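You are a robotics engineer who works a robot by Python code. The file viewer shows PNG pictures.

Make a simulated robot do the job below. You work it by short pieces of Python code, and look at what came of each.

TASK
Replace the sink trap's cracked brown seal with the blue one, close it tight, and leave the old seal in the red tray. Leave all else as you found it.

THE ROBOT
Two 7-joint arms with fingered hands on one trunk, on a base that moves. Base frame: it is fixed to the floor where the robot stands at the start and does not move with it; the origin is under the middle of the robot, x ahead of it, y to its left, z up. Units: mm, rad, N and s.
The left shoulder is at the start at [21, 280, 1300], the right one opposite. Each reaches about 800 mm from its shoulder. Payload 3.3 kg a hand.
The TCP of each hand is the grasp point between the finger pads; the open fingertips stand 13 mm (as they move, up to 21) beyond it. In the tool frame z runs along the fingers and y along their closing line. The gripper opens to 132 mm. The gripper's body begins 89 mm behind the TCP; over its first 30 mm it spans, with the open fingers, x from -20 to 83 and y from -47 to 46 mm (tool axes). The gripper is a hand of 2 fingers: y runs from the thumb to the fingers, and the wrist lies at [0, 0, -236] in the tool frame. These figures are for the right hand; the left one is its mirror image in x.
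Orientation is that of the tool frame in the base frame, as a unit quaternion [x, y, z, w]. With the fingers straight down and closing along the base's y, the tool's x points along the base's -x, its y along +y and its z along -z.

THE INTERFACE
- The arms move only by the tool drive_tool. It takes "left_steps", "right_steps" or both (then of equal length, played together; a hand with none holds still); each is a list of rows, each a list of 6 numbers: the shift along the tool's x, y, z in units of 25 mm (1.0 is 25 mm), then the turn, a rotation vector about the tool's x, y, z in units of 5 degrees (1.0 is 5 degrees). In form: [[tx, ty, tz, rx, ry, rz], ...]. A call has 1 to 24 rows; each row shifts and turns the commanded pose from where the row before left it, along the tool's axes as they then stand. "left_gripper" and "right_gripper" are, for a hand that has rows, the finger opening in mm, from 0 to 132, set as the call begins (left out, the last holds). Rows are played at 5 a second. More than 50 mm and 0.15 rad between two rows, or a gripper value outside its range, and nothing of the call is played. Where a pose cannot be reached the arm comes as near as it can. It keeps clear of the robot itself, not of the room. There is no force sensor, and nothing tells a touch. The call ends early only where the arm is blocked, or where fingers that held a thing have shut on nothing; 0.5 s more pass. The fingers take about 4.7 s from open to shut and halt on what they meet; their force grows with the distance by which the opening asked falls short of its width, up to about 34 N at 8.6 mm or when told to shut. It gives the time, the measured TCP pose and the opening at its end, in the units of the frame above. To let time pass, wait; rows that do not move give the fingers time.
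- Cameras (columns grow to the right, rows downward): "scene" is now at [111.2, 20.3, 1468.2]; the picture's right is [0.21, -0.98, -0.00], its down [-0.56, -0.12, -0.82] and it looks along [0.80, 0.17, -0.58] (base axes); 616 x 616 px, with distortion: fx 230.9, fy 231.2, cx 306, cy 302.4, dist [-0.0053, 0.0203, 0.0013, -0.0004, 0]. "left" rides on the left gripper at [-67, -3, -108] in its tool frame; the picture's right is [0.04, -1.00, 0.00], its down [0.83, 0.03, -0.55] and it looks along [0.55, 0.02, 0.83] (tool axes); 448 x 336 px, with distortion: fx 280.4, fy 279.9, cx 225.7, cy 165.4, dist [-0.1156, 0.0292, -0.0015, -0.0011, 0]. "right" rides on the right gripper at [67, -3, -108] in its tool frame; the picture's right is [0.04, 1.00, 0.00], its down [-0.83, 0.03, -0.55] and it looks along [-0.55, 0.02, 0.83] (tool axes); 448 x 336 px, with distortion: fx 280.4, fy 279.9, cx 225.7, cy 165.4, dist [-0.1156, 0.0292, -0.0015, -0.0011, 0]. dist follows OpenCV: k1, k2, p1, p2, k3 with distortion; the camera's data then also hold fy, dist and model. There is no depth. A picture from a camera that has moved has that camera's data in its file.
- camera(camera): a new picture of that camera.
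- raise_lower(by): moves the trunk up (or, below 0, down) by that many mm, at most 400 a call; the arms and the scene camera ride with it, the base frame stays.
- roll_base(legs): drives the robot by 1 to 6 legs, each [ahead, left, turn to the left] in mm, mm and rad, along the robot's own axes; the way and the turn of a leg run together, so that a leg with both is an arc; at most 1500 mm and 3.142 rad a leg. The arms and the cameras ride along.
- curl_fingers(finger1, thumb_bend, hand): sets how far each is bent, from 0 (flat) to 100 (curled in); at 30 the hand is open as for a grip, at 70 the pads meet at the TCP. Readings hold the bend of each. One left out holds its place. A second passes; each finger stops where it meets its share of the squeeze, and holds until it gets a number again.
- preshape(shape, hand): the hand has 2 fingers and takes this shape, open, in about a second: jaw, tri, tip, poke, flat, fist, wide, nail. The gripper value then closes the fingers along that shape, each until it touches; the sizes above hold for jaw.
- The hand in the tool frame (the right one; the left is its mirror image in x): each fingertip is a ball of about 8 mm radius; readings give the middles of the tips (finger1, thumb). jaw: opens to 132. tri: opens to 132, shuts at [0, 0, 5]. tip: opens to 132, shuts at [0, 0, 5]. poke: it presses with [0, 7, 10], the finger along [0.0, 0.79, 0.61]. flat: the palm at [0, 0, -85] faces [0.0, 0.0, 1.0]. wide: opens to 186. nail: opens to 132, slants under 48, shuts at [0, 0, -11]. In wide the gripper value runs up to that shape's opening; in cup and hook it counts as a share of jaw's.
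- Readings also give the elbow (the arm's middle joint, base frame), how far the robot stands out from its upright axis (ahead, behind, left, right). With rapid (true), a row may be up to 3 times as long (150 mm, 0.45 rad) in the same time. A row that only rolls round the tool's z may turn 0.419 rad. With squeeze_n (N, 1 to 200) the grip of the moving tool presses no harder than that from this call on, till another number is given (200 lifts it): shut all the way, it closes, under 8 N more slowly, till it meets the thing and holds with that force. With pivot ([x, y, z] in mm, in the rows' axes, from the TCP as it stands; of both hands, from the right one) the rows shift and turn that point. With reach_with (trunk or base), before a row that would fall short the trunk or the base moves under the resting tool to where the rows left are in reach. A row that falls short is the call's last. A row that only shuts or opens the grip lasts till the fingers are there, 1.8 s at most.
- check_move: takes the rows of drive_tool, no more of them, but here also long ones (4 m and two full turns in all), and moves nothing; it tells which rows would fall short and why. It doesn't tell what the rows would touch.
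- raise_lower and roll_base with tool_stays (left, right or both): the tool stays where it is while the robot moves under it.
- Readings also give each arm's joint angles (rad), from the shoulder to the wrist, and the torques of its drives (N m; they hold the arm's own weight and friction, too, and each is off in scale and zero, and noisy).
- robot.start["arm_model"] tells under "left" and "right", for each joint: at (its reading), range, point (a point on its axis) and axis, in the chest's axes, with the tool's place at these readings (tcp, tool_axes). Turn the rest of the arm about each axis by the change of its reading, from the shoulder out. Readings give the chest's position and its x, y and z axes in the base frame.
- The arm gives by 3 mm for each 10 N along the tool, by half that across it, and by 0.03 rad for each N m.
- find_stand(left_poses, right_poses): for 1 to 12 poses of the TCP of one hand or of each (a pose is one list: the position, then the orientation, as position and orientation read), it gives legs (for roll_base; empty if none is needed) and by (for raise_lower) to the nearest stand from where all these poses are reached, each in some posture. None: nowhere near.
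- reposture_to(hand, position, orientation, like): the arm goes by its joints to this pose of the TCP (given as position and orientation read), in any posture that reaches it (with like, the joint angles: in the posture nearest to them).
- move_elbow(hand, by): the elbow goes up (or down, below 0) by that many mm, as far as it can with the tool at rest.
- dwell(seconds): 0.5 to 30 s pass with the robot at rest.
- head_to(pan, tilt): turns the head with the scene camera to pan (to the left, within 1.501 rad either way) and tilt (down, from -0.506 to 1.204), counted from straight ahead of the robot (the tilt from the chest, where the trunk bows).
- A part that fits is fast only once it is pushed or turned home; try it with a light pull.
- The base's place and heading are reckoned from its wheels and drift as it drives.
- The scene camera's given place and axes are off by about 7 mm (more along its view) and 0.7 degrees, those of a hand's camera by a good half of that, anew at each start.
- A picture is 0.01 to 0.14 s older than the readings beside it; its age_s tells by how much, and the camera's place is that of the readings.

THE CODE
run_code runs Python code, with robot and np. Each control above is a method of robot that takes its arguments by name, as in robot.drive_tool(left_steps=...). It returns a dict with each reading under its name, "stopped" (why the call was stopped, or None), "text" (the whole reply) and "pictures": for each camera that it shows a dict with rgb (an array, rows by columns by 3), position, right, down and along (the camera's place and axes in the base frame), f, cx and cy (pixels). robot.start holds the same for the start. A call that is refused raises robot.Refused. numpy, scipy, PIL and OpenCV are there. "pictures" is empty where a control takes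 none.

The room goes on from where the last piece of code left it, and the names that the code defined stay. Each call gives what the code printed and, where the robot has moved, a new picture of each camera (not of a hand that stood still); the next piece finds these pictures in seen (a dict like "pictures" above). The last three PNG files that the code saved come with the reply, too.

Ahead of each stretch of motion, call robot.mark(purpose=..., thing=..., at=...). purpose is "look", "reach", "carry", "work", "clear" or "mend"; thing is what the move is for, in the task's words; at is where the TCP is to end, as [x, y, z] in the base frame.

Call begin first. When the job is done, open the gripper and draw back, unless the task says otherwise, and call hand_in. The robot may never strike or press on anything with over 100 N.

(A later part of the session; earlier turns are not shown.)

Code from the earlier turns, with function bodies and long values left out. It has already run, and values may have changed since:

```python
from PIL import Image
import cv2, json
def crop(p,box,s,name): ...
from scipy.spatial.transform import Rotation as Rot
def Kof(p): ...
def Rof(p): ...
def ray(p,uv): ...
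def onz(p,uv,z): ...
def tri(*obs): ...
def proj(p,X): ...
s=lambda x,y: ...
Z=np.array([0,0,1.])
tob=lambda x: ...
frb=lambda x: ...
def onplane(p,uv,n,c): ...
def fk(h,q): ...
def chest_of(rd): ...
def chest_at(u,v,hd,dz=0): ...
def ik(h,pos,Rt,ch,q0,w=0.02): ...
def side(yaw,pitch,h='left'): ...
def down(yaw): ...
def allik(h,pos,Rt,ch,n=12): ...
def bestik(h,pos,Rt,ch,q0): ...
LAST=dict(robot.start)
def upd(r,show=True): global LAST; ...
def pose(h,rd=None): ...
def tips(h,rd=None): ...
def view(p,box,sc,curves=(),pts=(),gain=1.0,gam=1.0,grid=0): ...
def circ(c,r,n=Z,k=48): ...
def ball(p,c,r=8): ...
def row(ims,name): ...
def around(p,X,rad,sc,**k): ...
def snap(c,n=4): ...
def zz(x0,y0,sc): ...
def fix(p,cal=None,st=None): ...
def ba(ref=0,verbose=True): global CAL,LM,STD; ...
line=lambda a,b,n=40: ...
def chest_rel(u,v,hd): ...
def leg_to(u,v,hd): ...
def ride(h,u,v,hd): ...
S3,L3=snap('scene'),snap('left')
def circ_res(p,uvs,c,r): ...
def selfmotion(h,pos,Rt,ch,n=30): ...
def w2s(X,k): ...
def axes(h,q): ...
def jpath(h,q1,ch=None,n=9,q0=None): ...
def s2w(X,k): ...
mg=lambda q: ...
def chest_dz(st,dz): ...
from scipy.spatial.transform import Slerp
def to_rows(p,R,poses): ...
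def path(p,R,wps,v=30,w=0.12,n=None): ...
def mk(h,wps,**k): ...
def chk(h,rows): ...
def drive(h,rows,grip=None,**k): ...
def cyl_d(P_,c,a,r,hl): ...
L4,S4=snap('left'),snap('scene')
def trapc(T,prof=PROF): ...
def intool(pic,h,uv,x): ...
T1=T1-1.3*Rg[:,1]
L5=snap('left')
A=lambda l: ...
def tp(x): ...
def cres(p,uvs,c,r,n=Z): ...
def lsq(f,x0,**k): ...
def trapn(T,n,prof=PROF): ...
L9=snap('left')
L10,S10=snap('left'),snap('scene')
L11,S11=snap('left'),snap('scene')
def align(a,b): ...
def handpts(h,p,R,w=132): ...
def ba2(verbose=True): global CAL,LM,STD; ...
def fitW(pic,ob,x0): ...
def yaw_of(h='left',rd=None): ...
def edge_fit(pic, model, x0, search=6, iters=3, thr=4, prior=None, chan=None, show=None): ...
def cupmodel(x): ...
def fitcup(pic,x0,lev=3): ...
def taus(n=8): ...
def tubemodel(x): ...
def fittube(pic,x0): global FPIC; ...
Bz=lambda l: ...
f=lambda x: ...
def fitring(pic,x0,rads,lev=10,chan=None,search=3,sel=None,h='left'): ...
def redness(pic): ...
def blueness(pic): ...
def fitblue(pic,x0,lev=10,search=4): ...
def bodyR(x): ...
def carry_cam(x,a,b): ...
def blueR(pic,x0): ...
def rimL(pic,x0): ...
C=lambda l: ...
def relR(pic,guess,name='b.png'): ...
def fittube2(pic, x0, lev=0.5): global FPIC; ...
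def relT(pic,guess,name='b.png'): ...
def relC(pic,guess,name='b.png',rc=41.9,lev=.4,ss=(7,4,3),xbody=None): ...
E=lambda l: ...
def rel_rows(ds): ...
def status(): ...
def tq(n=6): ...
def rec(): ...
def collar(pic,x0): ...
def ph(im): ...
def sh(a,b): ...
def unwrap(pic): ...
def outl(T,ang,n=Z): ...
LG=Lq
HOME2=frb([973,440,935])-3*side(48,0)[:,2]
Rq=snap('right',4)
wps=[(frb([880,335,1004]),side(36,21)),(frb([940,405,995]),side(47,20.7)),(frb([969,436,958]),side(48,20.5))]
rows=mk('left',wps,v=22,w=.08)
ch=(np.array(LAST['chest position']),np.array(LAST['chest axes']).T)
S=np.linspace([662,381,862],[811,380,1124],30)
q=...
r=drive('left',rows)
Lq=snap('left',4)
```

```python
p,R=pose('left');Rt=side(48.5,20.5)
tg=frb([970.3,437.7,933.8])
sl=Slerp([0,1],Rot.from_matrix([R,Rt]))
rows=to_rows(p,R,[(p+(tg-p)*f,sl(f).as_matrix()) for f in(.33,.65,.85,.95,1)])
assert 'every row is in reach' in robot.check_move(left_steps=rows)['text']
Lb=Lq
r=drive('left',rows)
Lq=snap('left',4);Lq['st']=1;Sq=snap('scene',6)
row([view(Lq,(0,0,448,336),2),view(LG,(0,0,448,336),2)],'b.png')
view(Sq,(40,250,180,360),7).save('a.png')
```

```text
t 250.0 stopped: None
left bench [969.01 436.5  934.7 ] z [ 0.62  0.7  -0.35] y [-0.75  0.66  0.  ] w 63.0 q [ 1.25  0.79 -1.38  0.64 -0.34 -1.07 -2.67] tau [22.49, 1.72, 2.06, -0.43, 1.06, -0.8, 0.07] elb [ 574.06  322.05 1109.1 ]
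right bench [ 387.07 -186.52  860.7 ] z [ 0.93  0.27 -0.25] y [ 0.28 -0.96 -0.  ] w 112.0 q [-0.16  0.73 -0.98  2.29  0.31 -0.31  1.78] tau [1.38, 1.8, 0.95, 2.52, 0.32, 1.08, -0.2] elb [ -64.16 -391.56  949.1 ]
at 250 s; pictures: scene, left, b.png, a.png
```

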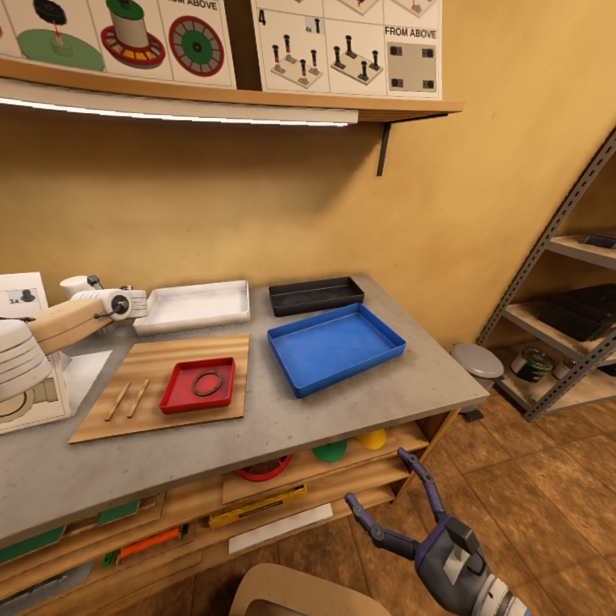

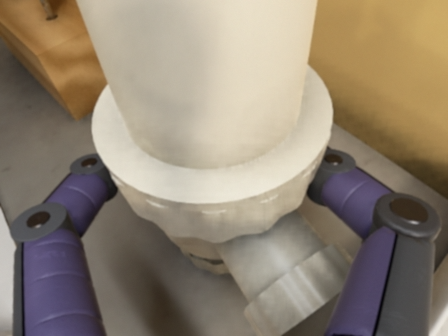

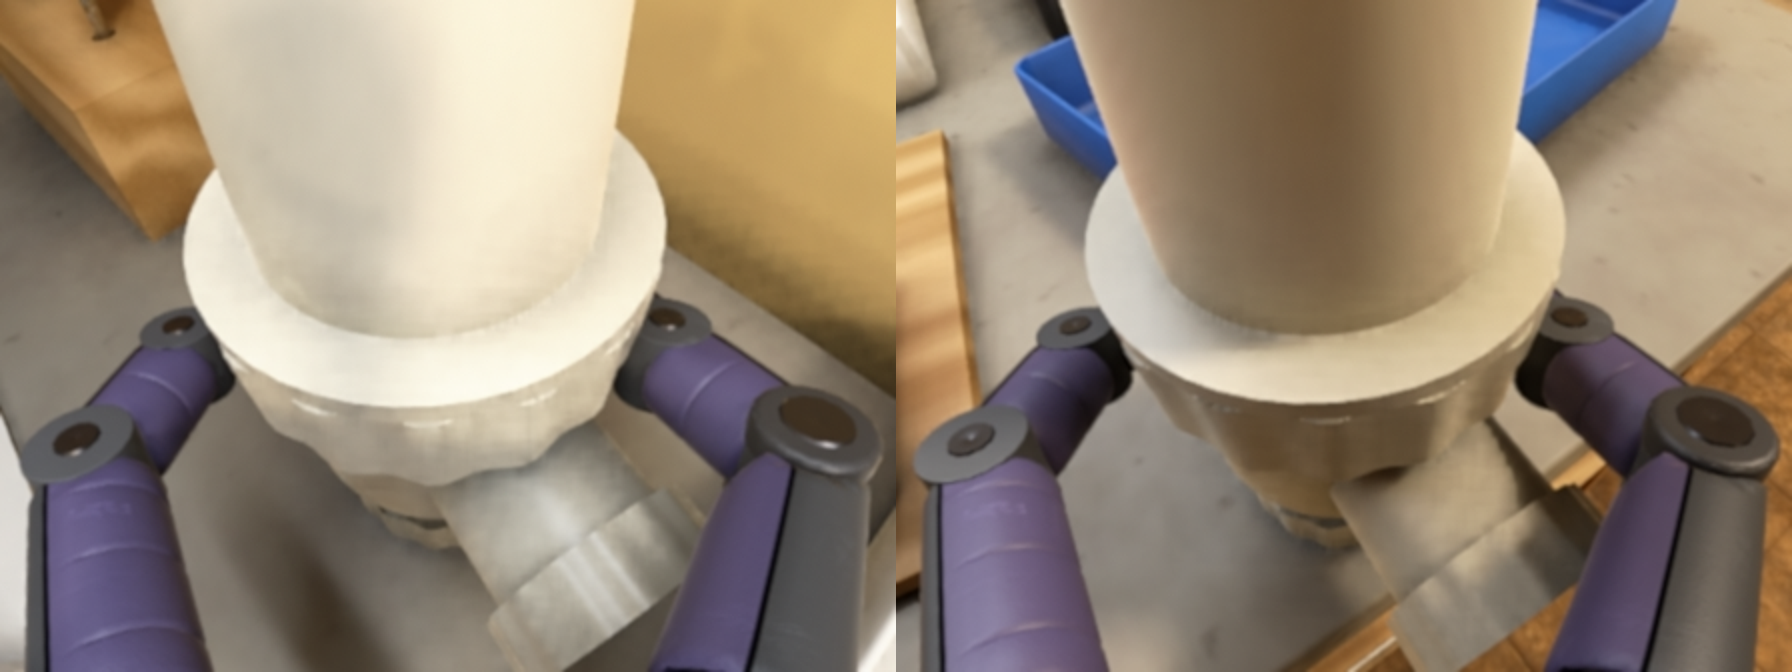

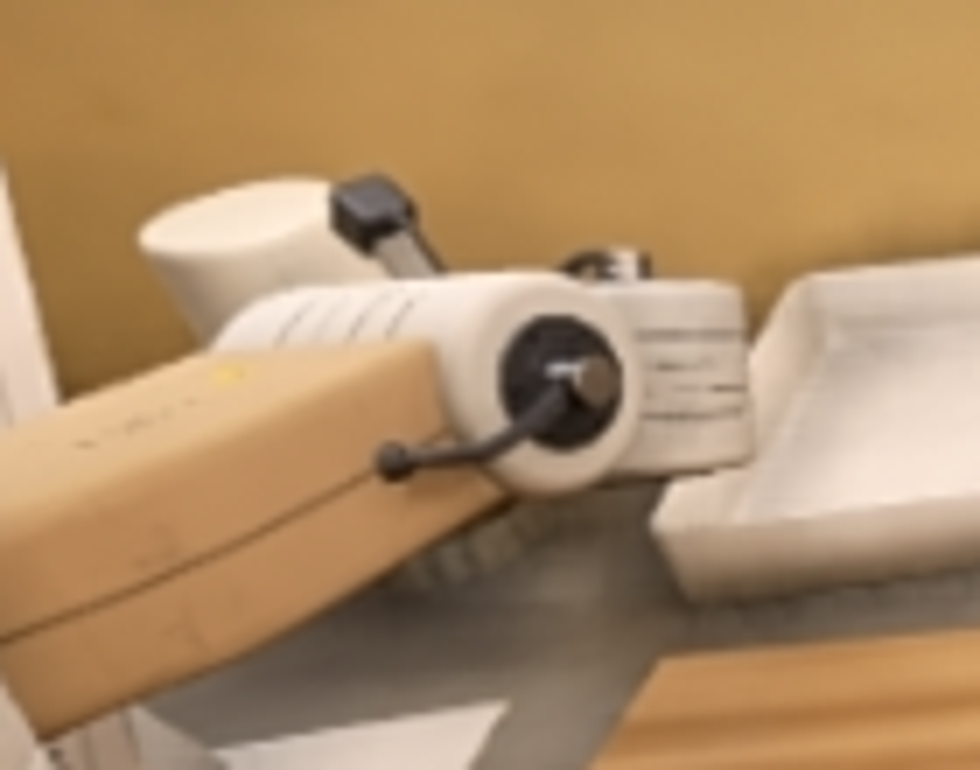

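```python
p,R=pose('left')
d=R.T@(-2.4*Z)/25
r=drive('left',[[*map(float,d),0,0,0]])
for k in ('L5','L8','L9','L10'): print(k,globals()[k]['rd']['left_joint torques'])
```

```text
t 250.4 stopped: None
left bench [968.94 436.38 934.2 ] z [ 0.62  0.7  -0.34] y [-0.75  0.66  0.  ] w 63.0 q [ 1.25  0.78 -1.38  0.63 -0.34 -1.07 -2.67] tau [17.57, 0.88, 1.73, -0.11, 0.44, -0.19, 0.12] elb [ 572.29  320.6  1104.6 ]
right bench [ 386.83 -186.79  860.8 ] z [ 0.93  0.27 -0.25] y [ 0.28 -0.96 -0.  ] w 112.0 q [-0.16  0.73 -0.98  2.29  0.31 -0.31  1.78] tau [1.69, 1.53, 0.6, 2.62, 0.42, 1.05, -0.3] elb [ -64.16 -391.56  949.1 ]
L5 [20.92, 0.91, 2.44, 0.18, 0.81, -0.48, 0.0]
L8 [20.11, 1.3, 3.08, 0.53, 0.66, -0.65, -0.01]
L9 [23.0, 1.87, 2.66, -0.38, 1.1, -1.05, -0.07]
L10 [23.28, 1.38, 3.6, 1.32, 0.78, -1.34, -0.03]
at 250 s; pictures: scene
```

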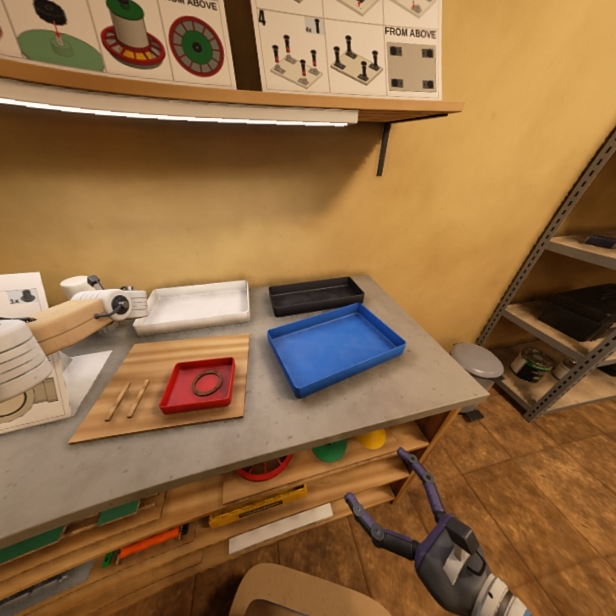

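```python
END=frb([730,175,1040])
robot.mark(purpose='clear',thing="sink trap",at=list(map(float,END)))
r=drive('left',[[0]*6],108)
Lq=snap('left',4);Lq['st']=1
print('panel foot',tob(onz(fix(L11),[55,175],863)))
row([view(L11,(0,0,448,336),2),view(L4,(0,0,448,336),2)],'b.png')
wps=[(frb([962,428.5,963]),side(48,21)),(frb([918,380,992]),side(47,22)),(frb([875,318,1012]),side(38,23)),(frb([800,225,1030]),side(20,25)),(END,side(8,28))]
rows=mk('left',wps,v=28);chk('left',rows)
```

```text
t 251.8 stopped: None
left bench [969.82 436.94 932.4 ] z [ 0.62  0.7  -0.34] y [-0.75  0.66  0.  ] w 105.3 q [ 1.24  0.78 -1.38  0.62 -0.34 -1.06 -2.67] tau [21.33, 1.78, 2.1, -0.2, 0.81, -0.59, 0.02] elb [ 571.43  319.62 1105.6 ]
right bench [ 387.09 -186.61  860.7 ] z [ 0.93  0.27 -0.25] y [ 0.28 -0.96 -0.  ] w 112.0 q [-0.16  0.73 -0.98  2.29  0.31 -0.31  1.78] tau [1.74, 2.52, 0.8, 2.88, 0.39, 1.05, -0.19] elb [ -61.36 -394.7   949.1 ]
panel foot [840.65 462.23 863.  ]
15 rows: left hand would fall short: row 12, 13, 14, 15 (row 12: joint 5, 7 at its end (1 is at the shoulder); short by 17.0 mm and 0.052 rad; another posture of the arm reaches the last pose; with reach_with the robot looks for a place from which the rows are in reach)
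left fingertips at the last pose, as now bent (base frame): [[762.0, 25.0, 1038.0], [744.0, -97.0, 1038.0]]
at 252 s; pictures: scene, left, b.png
```

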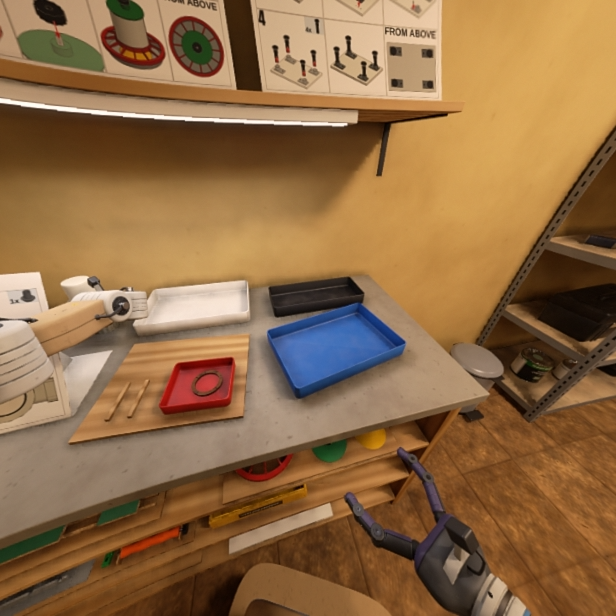

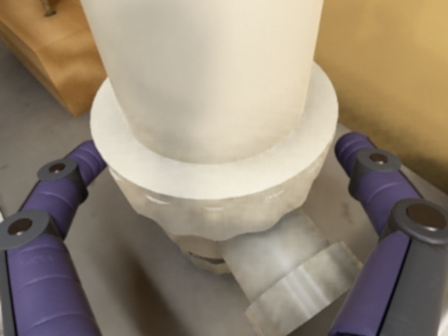

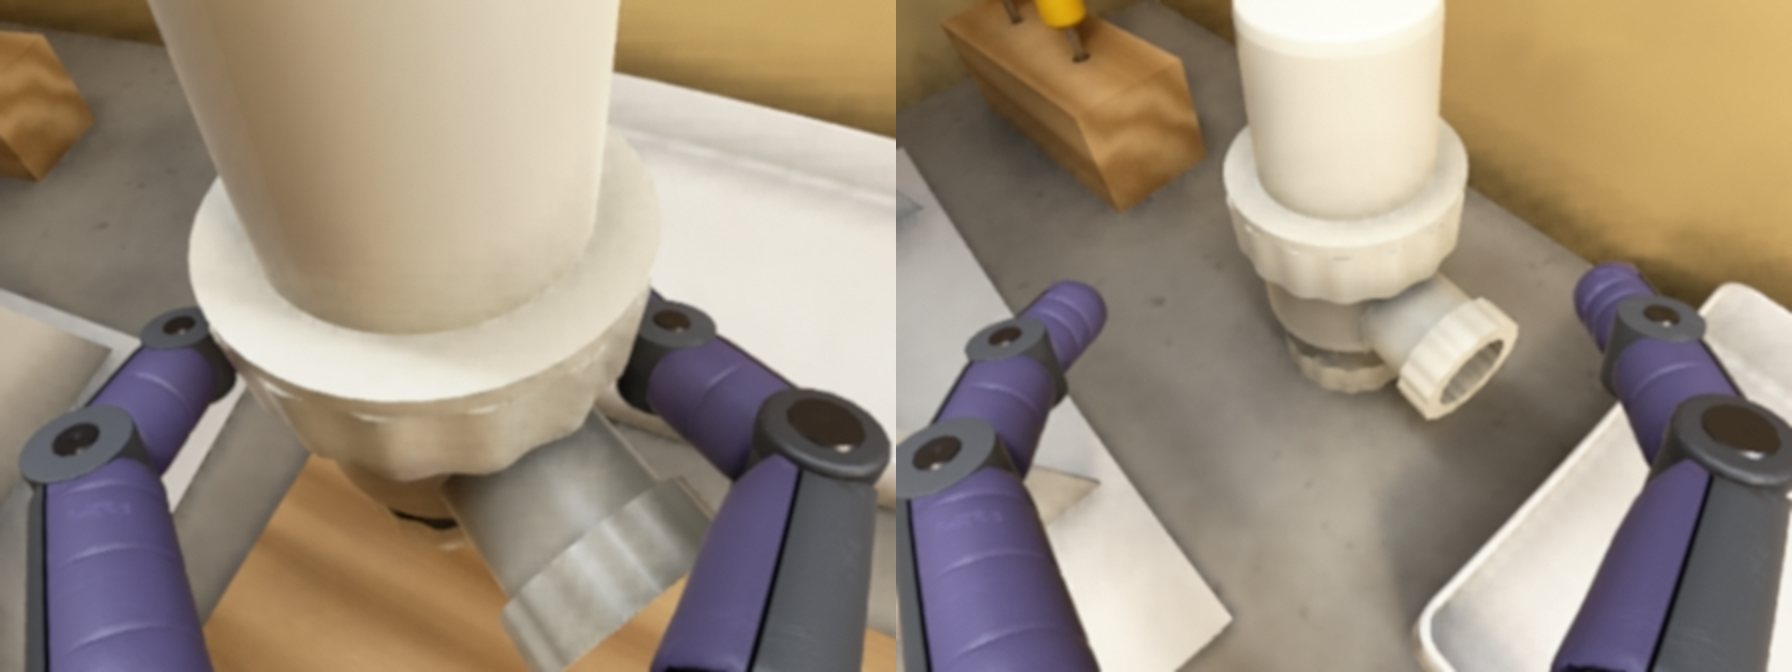

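```python
END=frb([825,245,1035])
wps=[(frb([962,428.5,963]),side(48,21)),(frb([918,380,992]),side(47,22)),(frb([875,318,1012]),side(38,23)),(END,side(23,25))]
rows=mk('left',wps,v=26);chk('left',rows)
assert 'every row is in reach' in robot.check_move(left_steps=rows)['text']
robot.mark(purpose='clear',thing="sink trap",at=list(map(float,END)))
r=drive('left',rows)
Lq=snap('left',4);Lq['st']=1;Sq=snap('scene',6)
view(fix(Lq),(0,0,448,336),2.5,curves=trapn(T1,Z)+outl(T1,-98)).save('b.png')
view(Sq,(0,240,440,460),3.5).save('a.png')
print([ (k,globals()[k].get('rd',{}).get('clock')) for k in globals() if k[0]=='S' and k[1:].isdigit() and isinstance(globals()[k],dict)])
```

```text
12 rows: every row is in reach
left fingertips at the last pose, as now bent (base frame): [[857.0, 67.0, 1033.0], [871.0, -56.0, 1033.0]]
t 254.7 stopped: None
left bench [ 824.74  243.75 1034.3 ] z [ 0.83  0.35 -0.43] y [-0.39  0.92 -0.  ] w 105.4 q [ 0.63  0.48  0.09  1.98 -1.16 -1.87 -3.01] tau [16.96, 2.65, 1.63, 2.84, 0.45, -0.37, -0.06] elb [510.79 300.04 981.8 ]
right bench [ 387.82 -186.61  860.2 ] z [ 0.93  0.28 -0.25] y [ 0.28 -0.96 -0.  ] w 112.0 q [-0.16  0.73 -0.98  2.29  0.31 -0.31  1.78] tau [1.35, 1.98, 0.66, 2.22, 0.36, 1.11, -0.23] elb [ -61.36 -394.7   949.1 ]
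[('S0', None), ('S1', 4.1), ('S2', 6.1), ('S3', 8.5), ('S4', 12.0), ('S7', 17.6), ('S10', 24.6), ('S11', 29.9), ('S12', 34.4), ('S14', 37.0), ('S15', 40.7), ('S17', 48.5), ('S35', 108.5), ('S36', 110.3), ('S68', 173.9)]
at 255 s; pictures: scene, left, b.png, a.png
```

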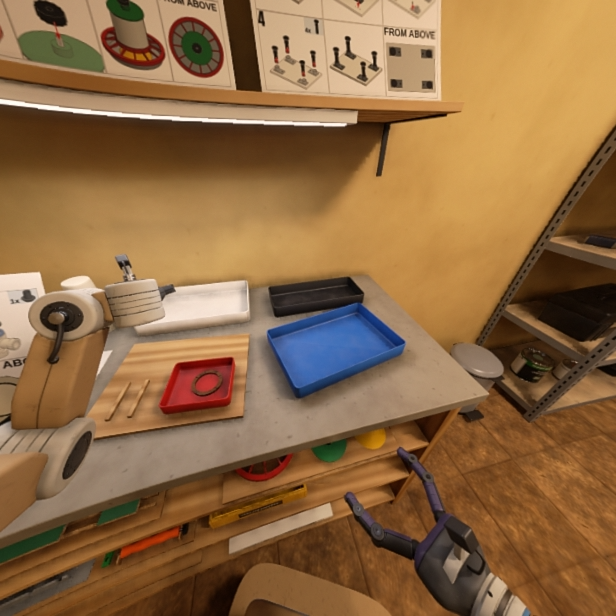

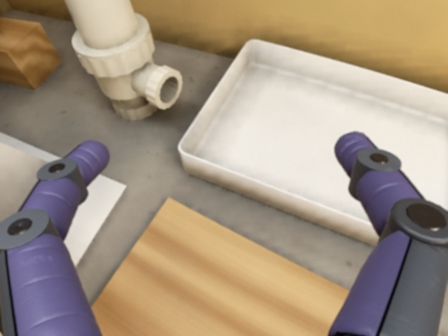

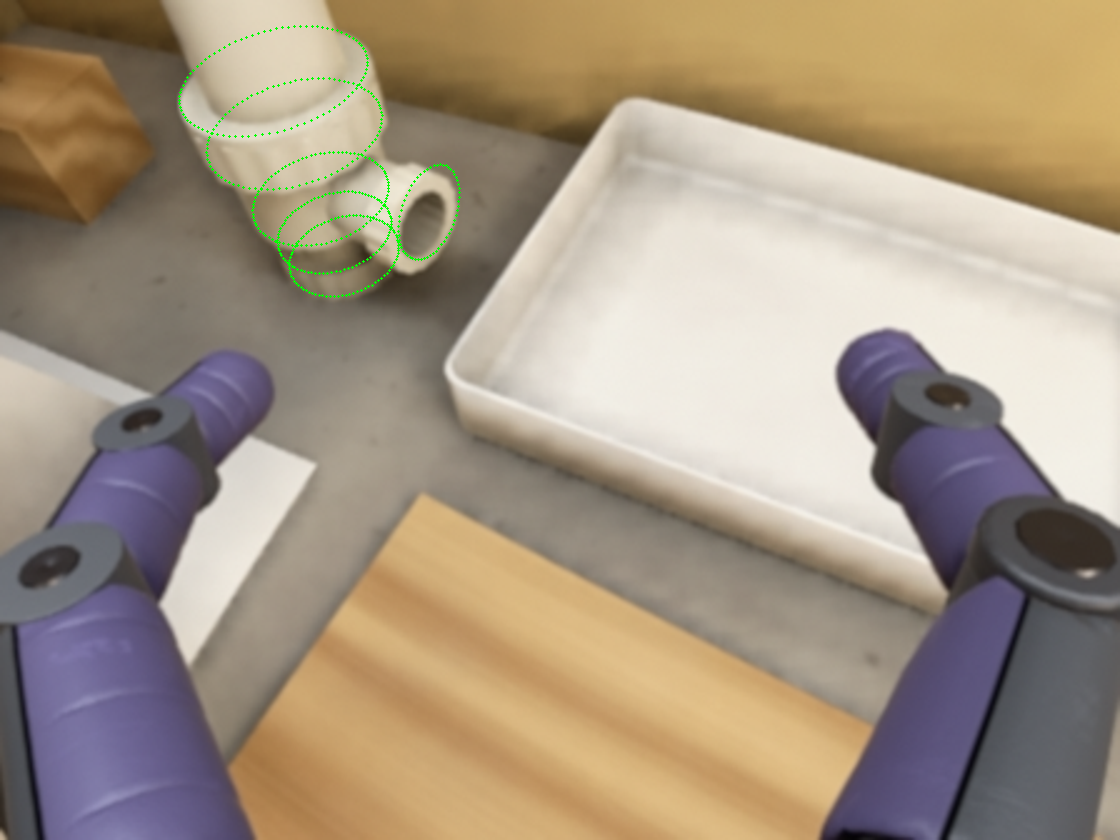

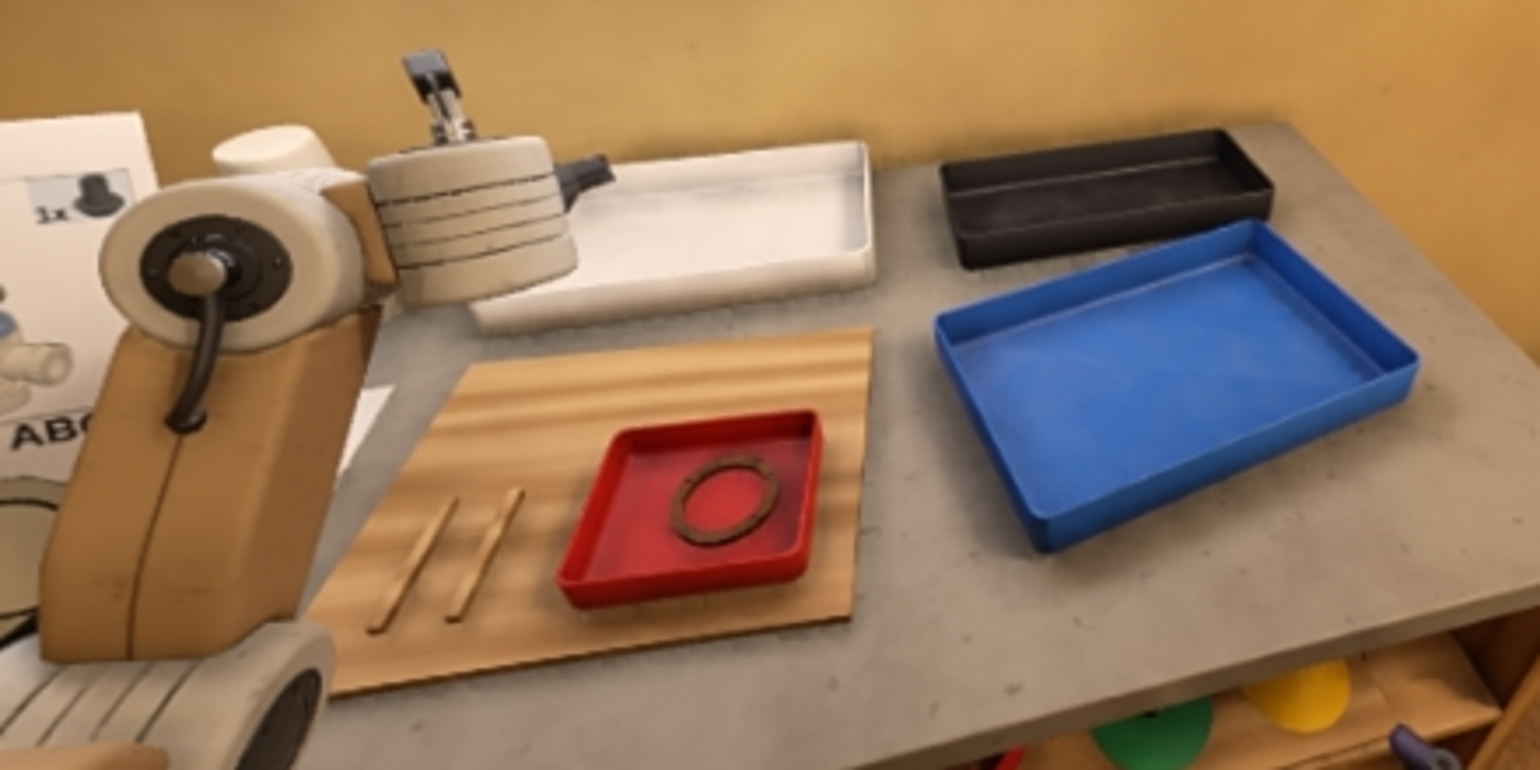

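```python
def topv(pic,z=866):
    U,V=np.meshgrid(np.arange(1100,440,-1.),np.arange(560,-560,-1.),indexing='ij')
    X=np.array([frb([1,0,0]),frb([0,1,0])])
    P=U.reshape(-1,1)*X[0]+V.reshape(-1,1)*X[1]+[0,0,z]
    uv=np.array(proj(pic,P),np.float32).reshape(*U.shape,2)
    return cv2.remap(pic['rgb'],uv[...,0],uv[...,1],cv2.INTER_CUBIC)
Image.fromarray(np.vstack([topv(S3),topv(Sq)])).save('a.png')
```

```text
at 255 s; pictures: a.png
```

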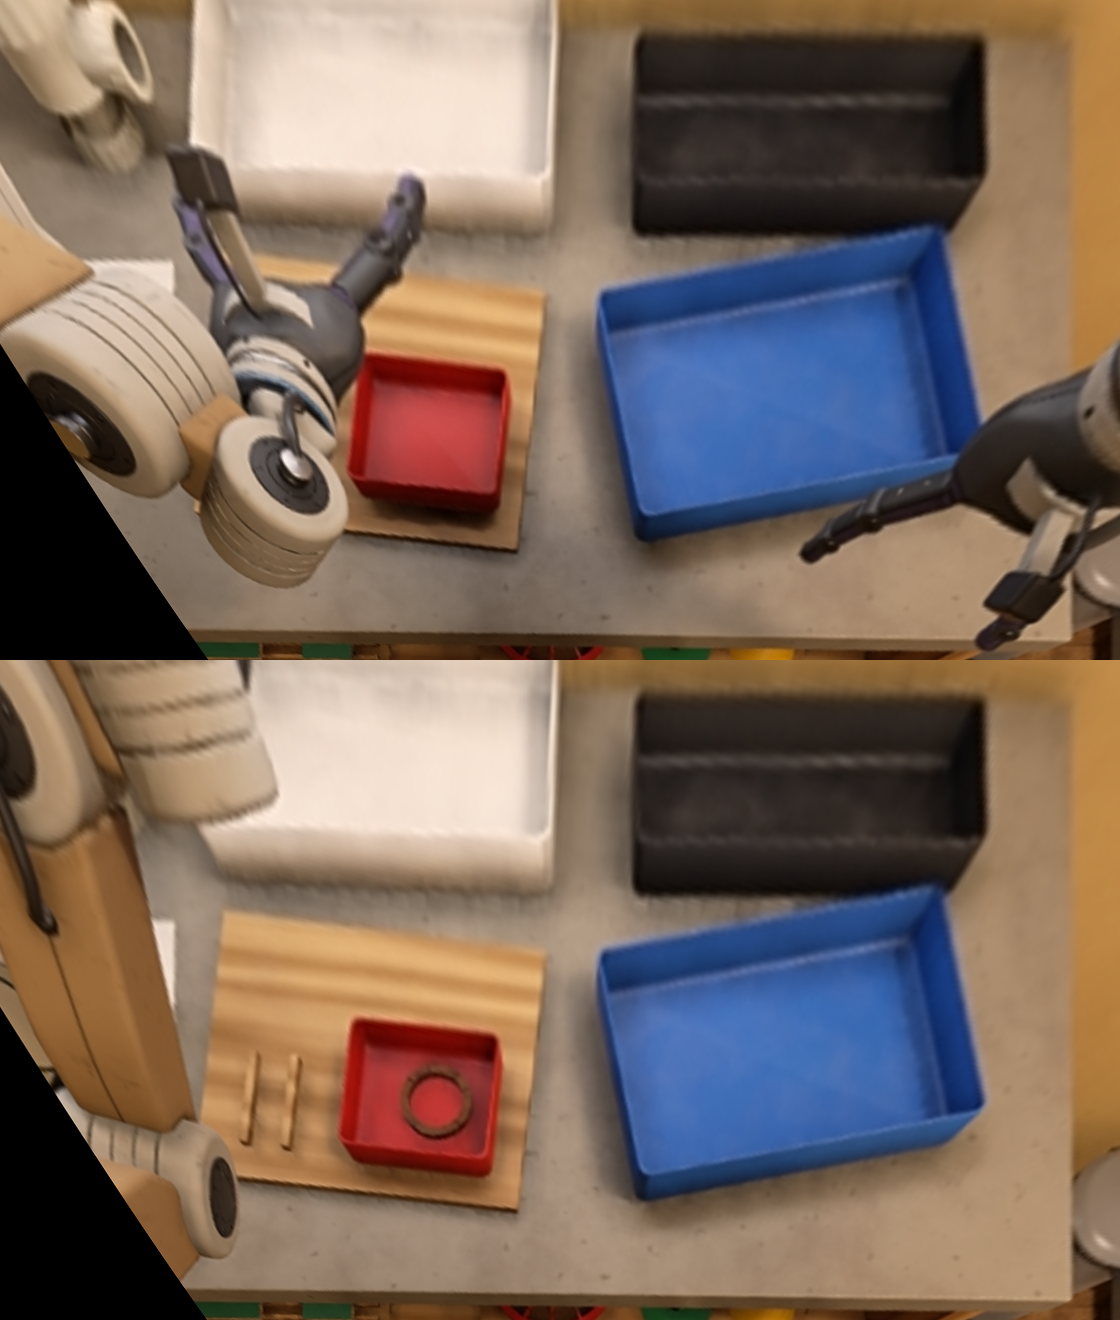

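Request:
hand_in()

```text
Handed in.
```

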